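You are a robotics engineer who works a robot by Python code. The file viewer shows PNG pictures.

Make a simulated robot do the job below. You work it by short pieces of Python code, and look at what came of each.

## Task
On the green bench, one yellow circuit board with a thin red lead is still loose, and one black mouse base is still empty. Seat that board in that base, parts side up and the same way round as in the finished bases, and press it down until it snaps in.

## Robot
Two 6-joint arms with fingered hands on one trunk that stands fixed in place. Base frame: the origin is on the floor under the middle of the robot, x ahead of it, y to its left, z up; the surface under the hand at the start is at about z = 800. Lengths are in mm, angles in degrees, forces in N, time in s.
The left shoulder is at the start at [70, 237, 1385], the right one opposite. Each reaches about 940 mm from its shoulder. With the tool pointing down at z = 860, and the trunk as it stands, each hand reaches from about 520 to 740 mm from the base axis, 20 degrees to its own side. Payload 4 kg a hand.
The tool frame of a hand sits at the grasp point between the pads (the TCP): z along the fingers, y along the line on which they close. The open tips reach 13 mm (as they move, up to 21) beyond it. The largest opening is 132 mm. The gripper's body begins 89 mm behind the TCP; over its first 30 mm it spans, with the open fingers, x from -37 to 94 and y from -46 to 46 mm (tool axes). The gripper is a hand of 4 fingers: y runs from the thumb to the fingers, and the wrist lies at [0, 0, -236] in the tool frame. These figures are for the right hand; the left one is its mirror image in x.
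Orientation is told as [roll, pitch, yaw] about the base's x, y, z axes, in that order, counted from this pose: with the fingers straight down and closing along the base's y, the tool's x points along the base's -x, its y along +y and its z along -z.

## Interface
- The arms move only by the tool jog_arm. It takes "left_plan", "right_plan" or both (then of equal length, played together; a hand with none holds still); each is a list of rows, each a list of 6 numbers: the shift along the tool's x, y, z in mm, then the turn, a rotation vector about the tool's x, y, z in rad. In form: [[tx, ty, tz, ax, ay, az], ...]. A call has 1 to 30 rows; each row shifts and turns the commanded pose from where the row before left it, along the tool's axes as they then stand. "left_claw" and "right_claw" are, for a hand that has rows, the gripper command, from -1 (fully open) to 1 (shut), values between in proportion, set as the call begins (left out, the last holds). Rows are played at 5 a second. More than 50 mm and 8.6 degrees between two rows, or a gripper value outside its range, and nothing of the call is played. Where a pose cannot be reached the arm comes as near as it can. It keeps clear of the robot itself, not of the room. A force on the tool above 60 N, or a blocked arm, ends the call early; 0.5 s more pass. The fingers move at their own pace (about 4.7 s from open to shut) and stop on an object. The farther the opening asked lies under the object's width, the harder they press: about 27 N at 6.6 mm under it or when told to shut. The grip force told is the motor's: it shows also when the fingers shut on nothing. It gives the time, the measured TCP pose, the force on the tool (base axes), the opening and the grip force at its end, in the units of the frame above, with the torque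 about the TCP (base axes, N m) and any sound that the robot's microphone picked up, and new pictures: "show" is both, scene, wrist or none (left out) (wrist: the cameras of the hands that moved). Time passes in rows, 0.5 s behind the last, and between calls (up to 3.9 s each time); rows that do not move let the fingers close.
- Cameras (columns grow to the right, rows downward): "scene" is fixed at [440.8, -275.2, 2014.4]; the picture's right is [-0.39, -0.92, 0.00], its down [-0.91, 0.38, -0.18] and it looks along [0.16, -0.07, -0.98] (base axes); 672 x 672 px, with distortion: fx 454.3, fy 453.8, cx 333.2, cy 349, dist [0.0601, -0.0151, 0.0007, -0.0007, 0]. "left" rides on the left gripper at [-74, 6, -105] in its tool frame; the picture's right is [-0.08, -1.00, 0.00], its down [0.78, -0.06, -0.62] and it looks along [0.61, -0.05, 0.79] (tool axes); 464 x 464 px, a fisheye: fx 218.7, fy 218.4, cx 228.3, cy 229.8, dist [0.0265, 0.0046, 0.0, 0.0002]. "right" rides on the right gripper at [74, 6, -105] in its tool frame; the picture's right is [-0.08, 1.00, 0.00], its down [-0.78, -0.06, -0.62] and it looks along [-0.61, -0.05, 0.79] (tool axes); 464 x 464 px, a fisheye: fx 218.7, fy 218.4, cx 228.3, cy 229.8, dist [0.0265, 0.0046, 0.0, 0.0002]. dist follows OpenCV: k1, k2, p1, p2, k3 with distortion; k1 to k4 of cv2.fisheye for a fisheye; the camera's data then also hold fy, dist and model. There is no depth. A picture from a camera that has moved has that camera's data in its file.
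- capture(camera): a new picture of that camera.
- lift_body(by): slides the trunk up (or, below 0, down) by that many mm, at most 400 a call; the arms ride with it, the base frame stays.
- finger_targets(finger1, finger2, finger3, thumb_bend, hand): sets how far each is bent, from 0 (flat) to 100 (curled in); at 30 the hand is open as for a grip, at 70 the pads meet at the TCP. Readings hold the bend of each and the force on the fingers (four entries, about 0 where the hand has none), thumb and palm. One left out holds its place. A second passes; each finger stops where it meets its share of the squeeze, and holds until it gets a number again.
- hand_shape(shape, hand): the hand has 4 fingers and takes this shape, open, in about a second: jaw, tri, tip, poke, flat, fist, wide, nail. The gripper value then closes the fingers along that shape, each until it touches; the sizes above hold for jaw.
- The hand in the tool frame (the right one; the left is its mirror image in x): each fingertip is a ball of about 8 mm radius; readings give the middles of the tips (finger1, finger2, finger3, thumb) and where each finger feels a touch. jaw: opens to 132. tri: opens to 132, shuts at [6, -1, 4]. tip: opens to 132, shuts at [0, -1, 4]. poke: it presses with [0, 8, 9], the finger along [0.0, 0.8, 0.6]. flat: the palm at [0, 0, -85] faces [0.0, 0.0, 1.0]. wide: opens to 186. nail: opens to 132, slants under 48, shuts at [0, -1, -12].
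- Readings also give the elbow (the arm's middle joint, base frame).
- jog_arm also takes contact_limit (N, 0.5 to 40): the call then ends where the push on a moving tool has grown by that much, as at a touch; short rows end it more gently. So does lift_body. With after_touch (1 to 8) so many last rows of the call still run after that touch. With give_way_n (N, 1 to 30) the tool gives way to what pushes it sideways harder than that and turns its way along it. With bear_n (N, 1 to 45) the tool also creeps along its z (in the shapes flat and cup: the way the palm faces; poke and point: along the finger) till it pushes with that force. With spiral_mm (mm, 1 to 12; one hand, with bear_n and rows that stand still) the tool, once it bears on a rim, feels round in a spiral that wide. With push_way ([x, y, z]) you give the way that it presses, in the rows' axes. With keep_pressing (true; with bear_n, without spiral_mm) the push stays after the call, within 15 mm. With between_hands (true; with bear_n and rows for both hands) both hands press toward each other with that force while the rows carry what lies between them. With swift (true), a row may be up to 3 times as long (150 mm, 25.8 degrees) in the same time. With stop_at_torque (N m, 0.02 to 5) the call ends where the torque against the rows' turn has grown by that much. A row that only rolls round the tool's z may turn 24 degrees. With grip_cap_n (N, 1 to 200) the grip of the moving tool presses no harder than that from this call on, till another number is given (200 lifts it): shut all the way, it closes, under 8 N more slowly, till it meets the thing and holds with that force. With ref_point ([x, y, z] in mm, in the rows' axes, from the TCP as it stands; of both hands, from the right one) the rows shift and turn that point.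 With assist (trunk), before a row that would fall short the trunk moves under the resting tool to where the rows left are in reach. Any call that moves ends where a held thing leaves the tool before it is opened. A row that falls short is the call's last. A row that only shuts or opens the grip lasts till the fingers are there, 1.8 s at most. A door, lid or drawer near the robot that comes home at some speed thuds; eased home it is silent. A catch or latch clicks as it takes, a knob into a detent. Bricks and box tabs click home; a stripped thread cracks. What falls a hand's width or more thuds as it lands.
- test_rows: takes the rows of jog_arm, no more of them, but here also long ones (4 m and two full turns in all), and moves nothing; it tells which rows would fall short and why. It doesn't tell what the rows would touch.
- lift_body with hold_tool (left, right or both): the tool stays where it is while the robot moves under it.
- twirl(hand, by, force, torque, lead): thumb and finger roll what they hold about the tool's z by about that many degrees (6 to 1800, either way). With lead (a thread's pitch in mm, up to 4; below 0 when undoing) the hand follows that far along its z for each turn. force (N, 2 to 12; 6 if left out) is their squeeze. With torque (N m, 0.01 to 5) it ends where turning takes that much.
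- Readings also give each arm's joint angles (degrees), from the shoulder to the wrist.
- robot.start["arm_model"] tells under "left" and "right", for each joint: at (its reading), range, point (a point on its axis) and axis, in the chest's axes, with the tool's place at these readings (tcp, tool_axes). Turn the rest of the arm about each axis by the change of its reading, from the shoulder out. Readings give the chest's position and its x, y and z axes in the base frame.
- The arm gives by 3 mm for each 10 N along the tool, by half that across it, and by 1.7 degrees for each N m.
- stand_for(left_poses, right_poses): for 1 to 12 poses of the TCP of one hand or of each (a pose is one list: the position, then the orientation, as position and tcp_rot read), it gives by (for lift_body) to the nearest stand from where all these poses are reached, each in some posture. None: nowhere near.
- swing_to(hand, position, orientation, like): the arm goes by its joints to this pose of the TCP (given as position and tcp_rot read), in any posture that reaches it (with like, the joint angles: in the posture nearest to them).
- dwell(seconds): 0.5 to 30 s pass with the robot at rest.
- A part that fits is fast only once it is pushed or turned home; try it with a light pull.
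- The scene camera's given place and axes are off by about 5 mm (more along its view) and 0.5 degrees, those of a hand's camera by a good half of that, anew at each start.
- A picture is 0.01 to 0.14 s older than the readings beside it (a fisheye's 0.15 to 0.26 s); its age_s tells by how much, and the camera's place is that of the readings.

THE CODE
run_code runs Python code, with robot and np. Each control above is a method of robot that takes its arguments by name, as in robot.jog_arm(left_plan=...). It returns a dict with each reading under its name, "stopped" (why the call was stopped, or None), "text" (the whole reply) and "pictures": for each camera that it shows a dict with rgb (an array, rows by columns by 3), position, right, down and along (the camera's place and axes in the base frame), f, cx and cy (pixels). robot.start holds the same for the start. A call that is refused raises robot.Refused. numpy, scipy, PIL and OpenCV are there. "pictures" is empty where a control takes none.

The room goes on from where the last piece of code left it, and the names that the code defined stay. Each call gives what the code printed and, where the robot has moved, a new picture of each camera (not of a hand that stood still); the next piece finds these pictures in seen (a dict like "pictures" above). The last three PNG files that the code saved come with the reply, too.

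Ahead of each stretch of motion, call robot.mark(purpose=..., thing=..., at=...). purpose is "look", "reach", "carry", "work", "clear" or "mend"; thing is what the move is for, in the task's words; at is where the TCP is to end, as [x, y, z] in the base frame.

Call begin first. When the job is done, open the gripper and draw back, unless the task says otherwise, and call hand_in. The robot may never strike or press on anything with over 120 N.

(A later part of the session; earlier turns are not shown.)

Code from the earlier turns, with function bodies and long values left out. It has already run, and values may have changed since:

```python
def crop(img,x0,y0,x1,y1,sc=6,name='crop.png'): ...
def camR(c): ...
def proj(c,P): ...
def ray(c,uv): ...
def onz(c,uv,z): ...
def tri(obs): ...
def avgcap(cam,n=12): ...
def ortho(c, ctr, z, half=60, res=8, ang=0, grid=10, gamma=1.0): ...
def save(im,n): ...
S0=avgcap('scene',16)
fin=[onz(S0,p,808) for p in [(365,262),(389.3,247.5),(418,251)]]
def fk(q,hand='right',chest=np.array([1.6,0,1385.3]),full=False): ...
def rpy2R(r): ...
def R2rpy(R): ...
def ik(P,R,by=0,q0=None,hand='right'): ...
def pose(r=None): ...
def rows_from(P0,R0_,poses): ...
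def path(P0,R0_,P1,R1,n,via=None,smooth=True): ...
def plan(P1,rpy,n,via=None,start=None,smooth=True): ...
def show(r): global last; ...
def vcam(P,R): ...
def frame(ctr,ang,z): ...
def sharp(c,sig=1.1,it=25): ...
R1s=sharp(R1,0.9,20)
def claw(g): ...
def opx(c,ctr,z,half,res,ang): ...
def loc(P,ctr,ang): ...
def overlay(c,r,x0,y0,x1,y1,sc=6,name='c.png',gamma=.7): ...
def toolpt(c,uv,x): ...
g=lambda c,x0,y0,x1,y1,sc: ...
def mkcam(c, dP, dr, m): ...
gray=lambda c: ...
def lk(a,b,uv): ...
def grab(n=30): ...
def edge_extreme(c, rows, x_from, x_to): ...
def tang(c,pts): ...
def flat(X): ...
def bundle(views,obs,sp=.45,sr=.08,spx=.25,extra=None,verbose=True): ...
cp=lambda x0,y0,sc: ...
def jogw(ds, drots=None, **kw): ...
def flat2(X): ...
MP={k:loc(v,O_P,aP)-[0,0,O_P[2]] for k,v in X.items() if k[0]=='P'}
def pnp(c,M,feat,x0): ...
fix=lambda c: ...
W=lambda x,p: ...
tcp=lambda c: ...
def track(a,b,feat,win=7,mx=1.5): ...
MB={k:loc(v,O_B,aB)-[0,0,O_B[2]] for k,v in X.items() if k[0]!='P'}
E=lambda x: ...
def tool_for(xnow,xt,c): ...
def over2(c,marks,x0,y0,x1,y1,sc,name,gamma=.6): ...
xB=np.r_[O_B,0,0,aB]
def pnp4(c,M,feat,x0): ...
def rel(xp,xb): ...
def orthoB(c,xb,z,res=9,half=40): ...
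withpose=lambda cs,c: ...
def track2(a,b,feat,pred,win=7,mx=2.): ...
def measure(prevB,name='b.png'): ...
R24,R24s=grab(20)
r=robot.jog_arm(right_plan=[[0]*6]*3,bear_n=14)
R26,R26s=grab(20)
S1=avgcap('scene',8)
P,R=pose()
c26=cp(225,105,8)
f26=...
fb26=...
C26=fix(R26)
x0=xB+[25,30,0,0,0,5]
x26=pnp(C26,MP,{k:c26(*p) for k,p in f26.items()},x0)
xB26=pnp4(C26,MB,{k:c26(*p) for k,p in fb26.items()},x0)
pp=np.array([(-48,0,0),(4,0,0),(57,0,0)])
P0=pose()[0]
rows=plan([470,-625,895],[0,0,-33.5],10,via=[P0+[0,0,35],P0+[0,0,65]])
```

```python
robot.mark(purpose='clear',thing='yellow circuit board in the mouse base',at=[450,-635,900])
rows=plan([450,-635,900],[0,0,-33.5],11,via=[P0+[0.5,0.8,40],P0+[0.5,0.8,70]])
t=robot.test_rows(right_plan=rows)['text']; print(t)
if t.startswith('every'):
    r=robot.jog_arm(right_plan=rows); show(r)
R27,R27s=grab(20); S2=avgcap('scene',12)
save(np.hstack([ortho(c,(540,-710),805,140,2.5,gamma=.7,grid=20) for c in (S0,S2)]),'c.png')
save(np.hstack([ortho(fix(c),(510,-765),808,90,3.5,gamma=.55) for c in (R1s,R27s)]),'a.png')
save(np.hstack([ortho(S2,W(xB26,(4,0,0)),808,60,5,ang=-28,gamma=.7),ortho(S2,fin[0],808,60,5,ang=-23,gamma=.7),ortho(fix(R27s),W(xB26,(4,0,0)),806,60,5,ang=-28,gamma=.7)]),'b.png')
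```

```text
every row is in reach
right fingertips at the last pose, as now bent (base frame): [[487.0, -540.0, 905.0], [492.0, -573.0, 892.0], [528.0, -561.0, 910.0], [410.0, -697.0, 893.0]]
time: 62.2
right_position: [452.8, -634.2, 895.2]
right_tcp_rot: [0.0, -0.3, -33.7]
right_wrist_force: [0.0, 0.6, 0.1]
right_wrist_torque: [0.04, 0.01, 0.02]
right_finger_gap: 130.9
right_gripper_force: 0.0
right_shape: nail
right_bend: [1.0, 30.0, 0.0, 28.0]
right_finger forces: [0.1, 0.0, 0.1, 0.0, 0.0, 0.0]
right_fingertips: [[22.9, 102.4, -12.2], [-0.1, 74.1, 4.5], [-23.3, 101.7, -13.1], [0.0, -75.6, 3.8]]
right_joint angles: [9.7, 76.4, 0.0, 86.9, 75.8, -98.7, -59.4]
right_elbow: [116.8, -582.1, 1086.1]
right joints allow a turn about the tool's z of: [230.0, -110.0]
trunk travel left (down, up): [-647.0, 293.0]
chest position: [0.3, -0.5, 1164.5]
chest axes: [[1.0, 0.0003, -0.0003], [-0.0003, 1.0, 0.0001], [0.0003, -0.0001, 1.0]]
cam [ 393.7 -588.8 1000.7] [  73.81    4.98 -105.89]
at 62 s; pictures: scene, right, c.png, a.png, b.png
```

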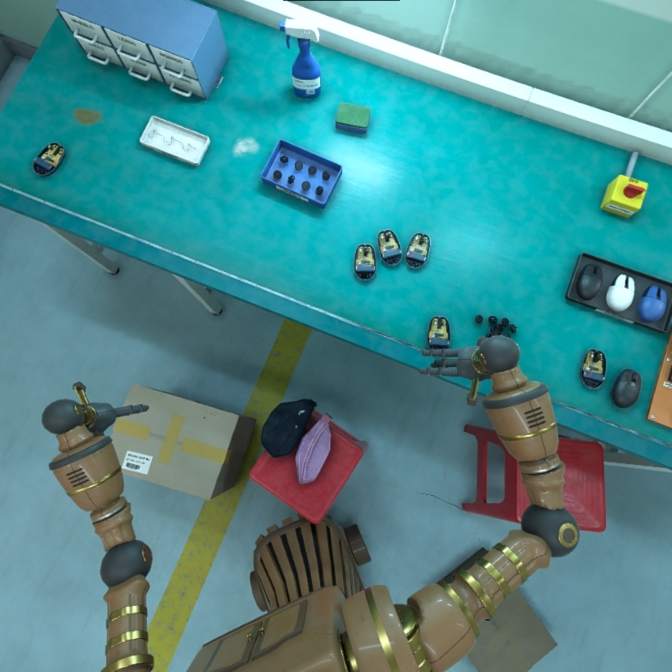

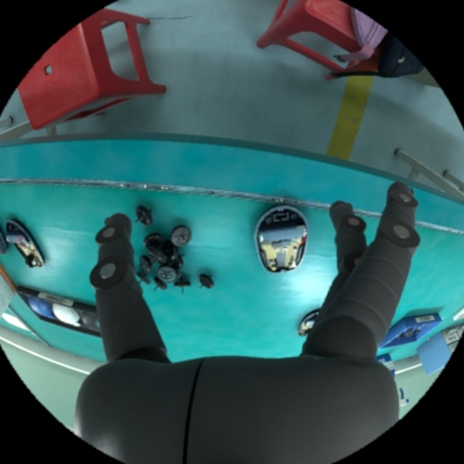

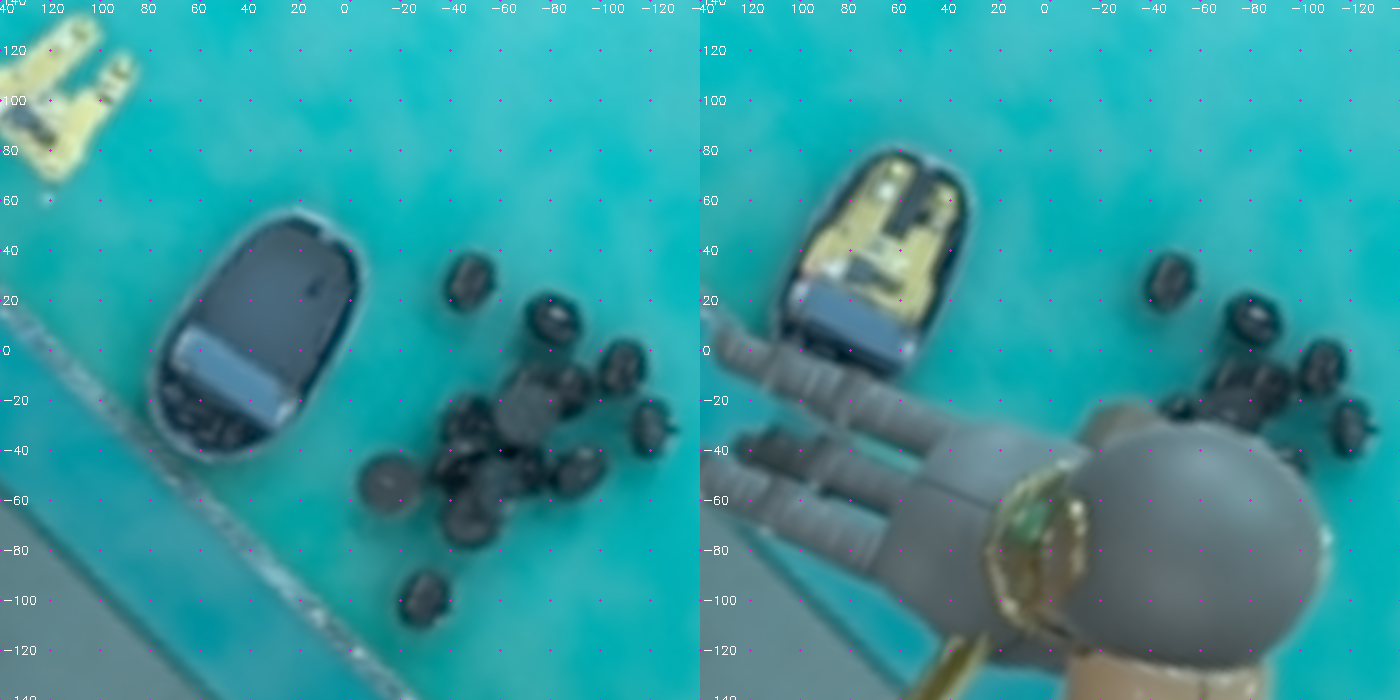

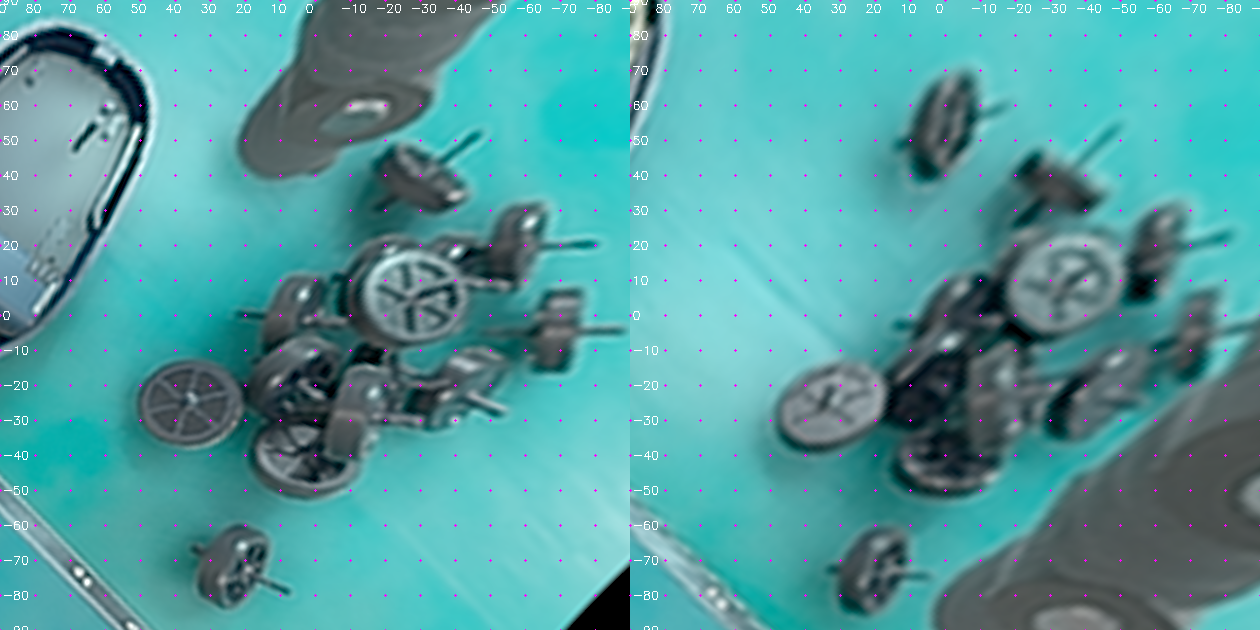

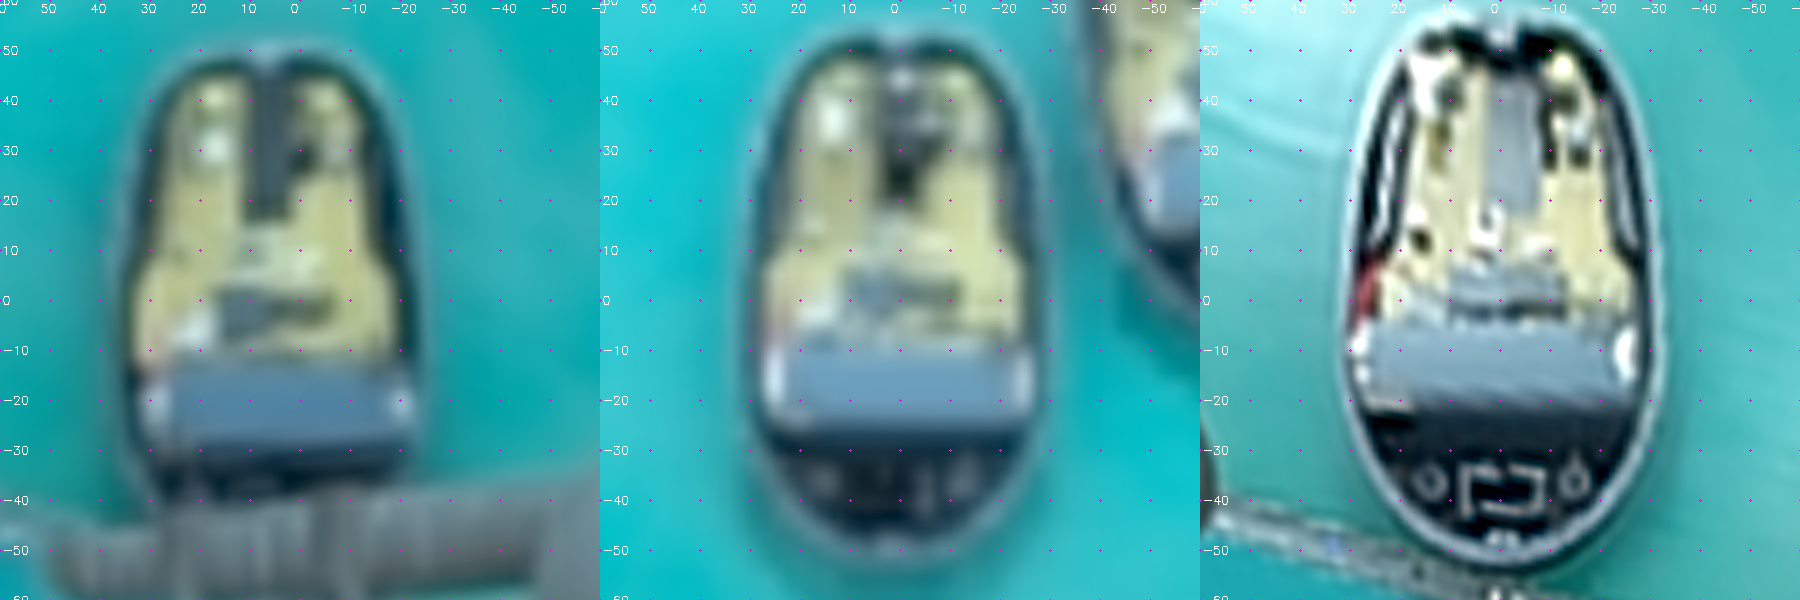

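Request:
hand_in()

```text
Handed in.
```

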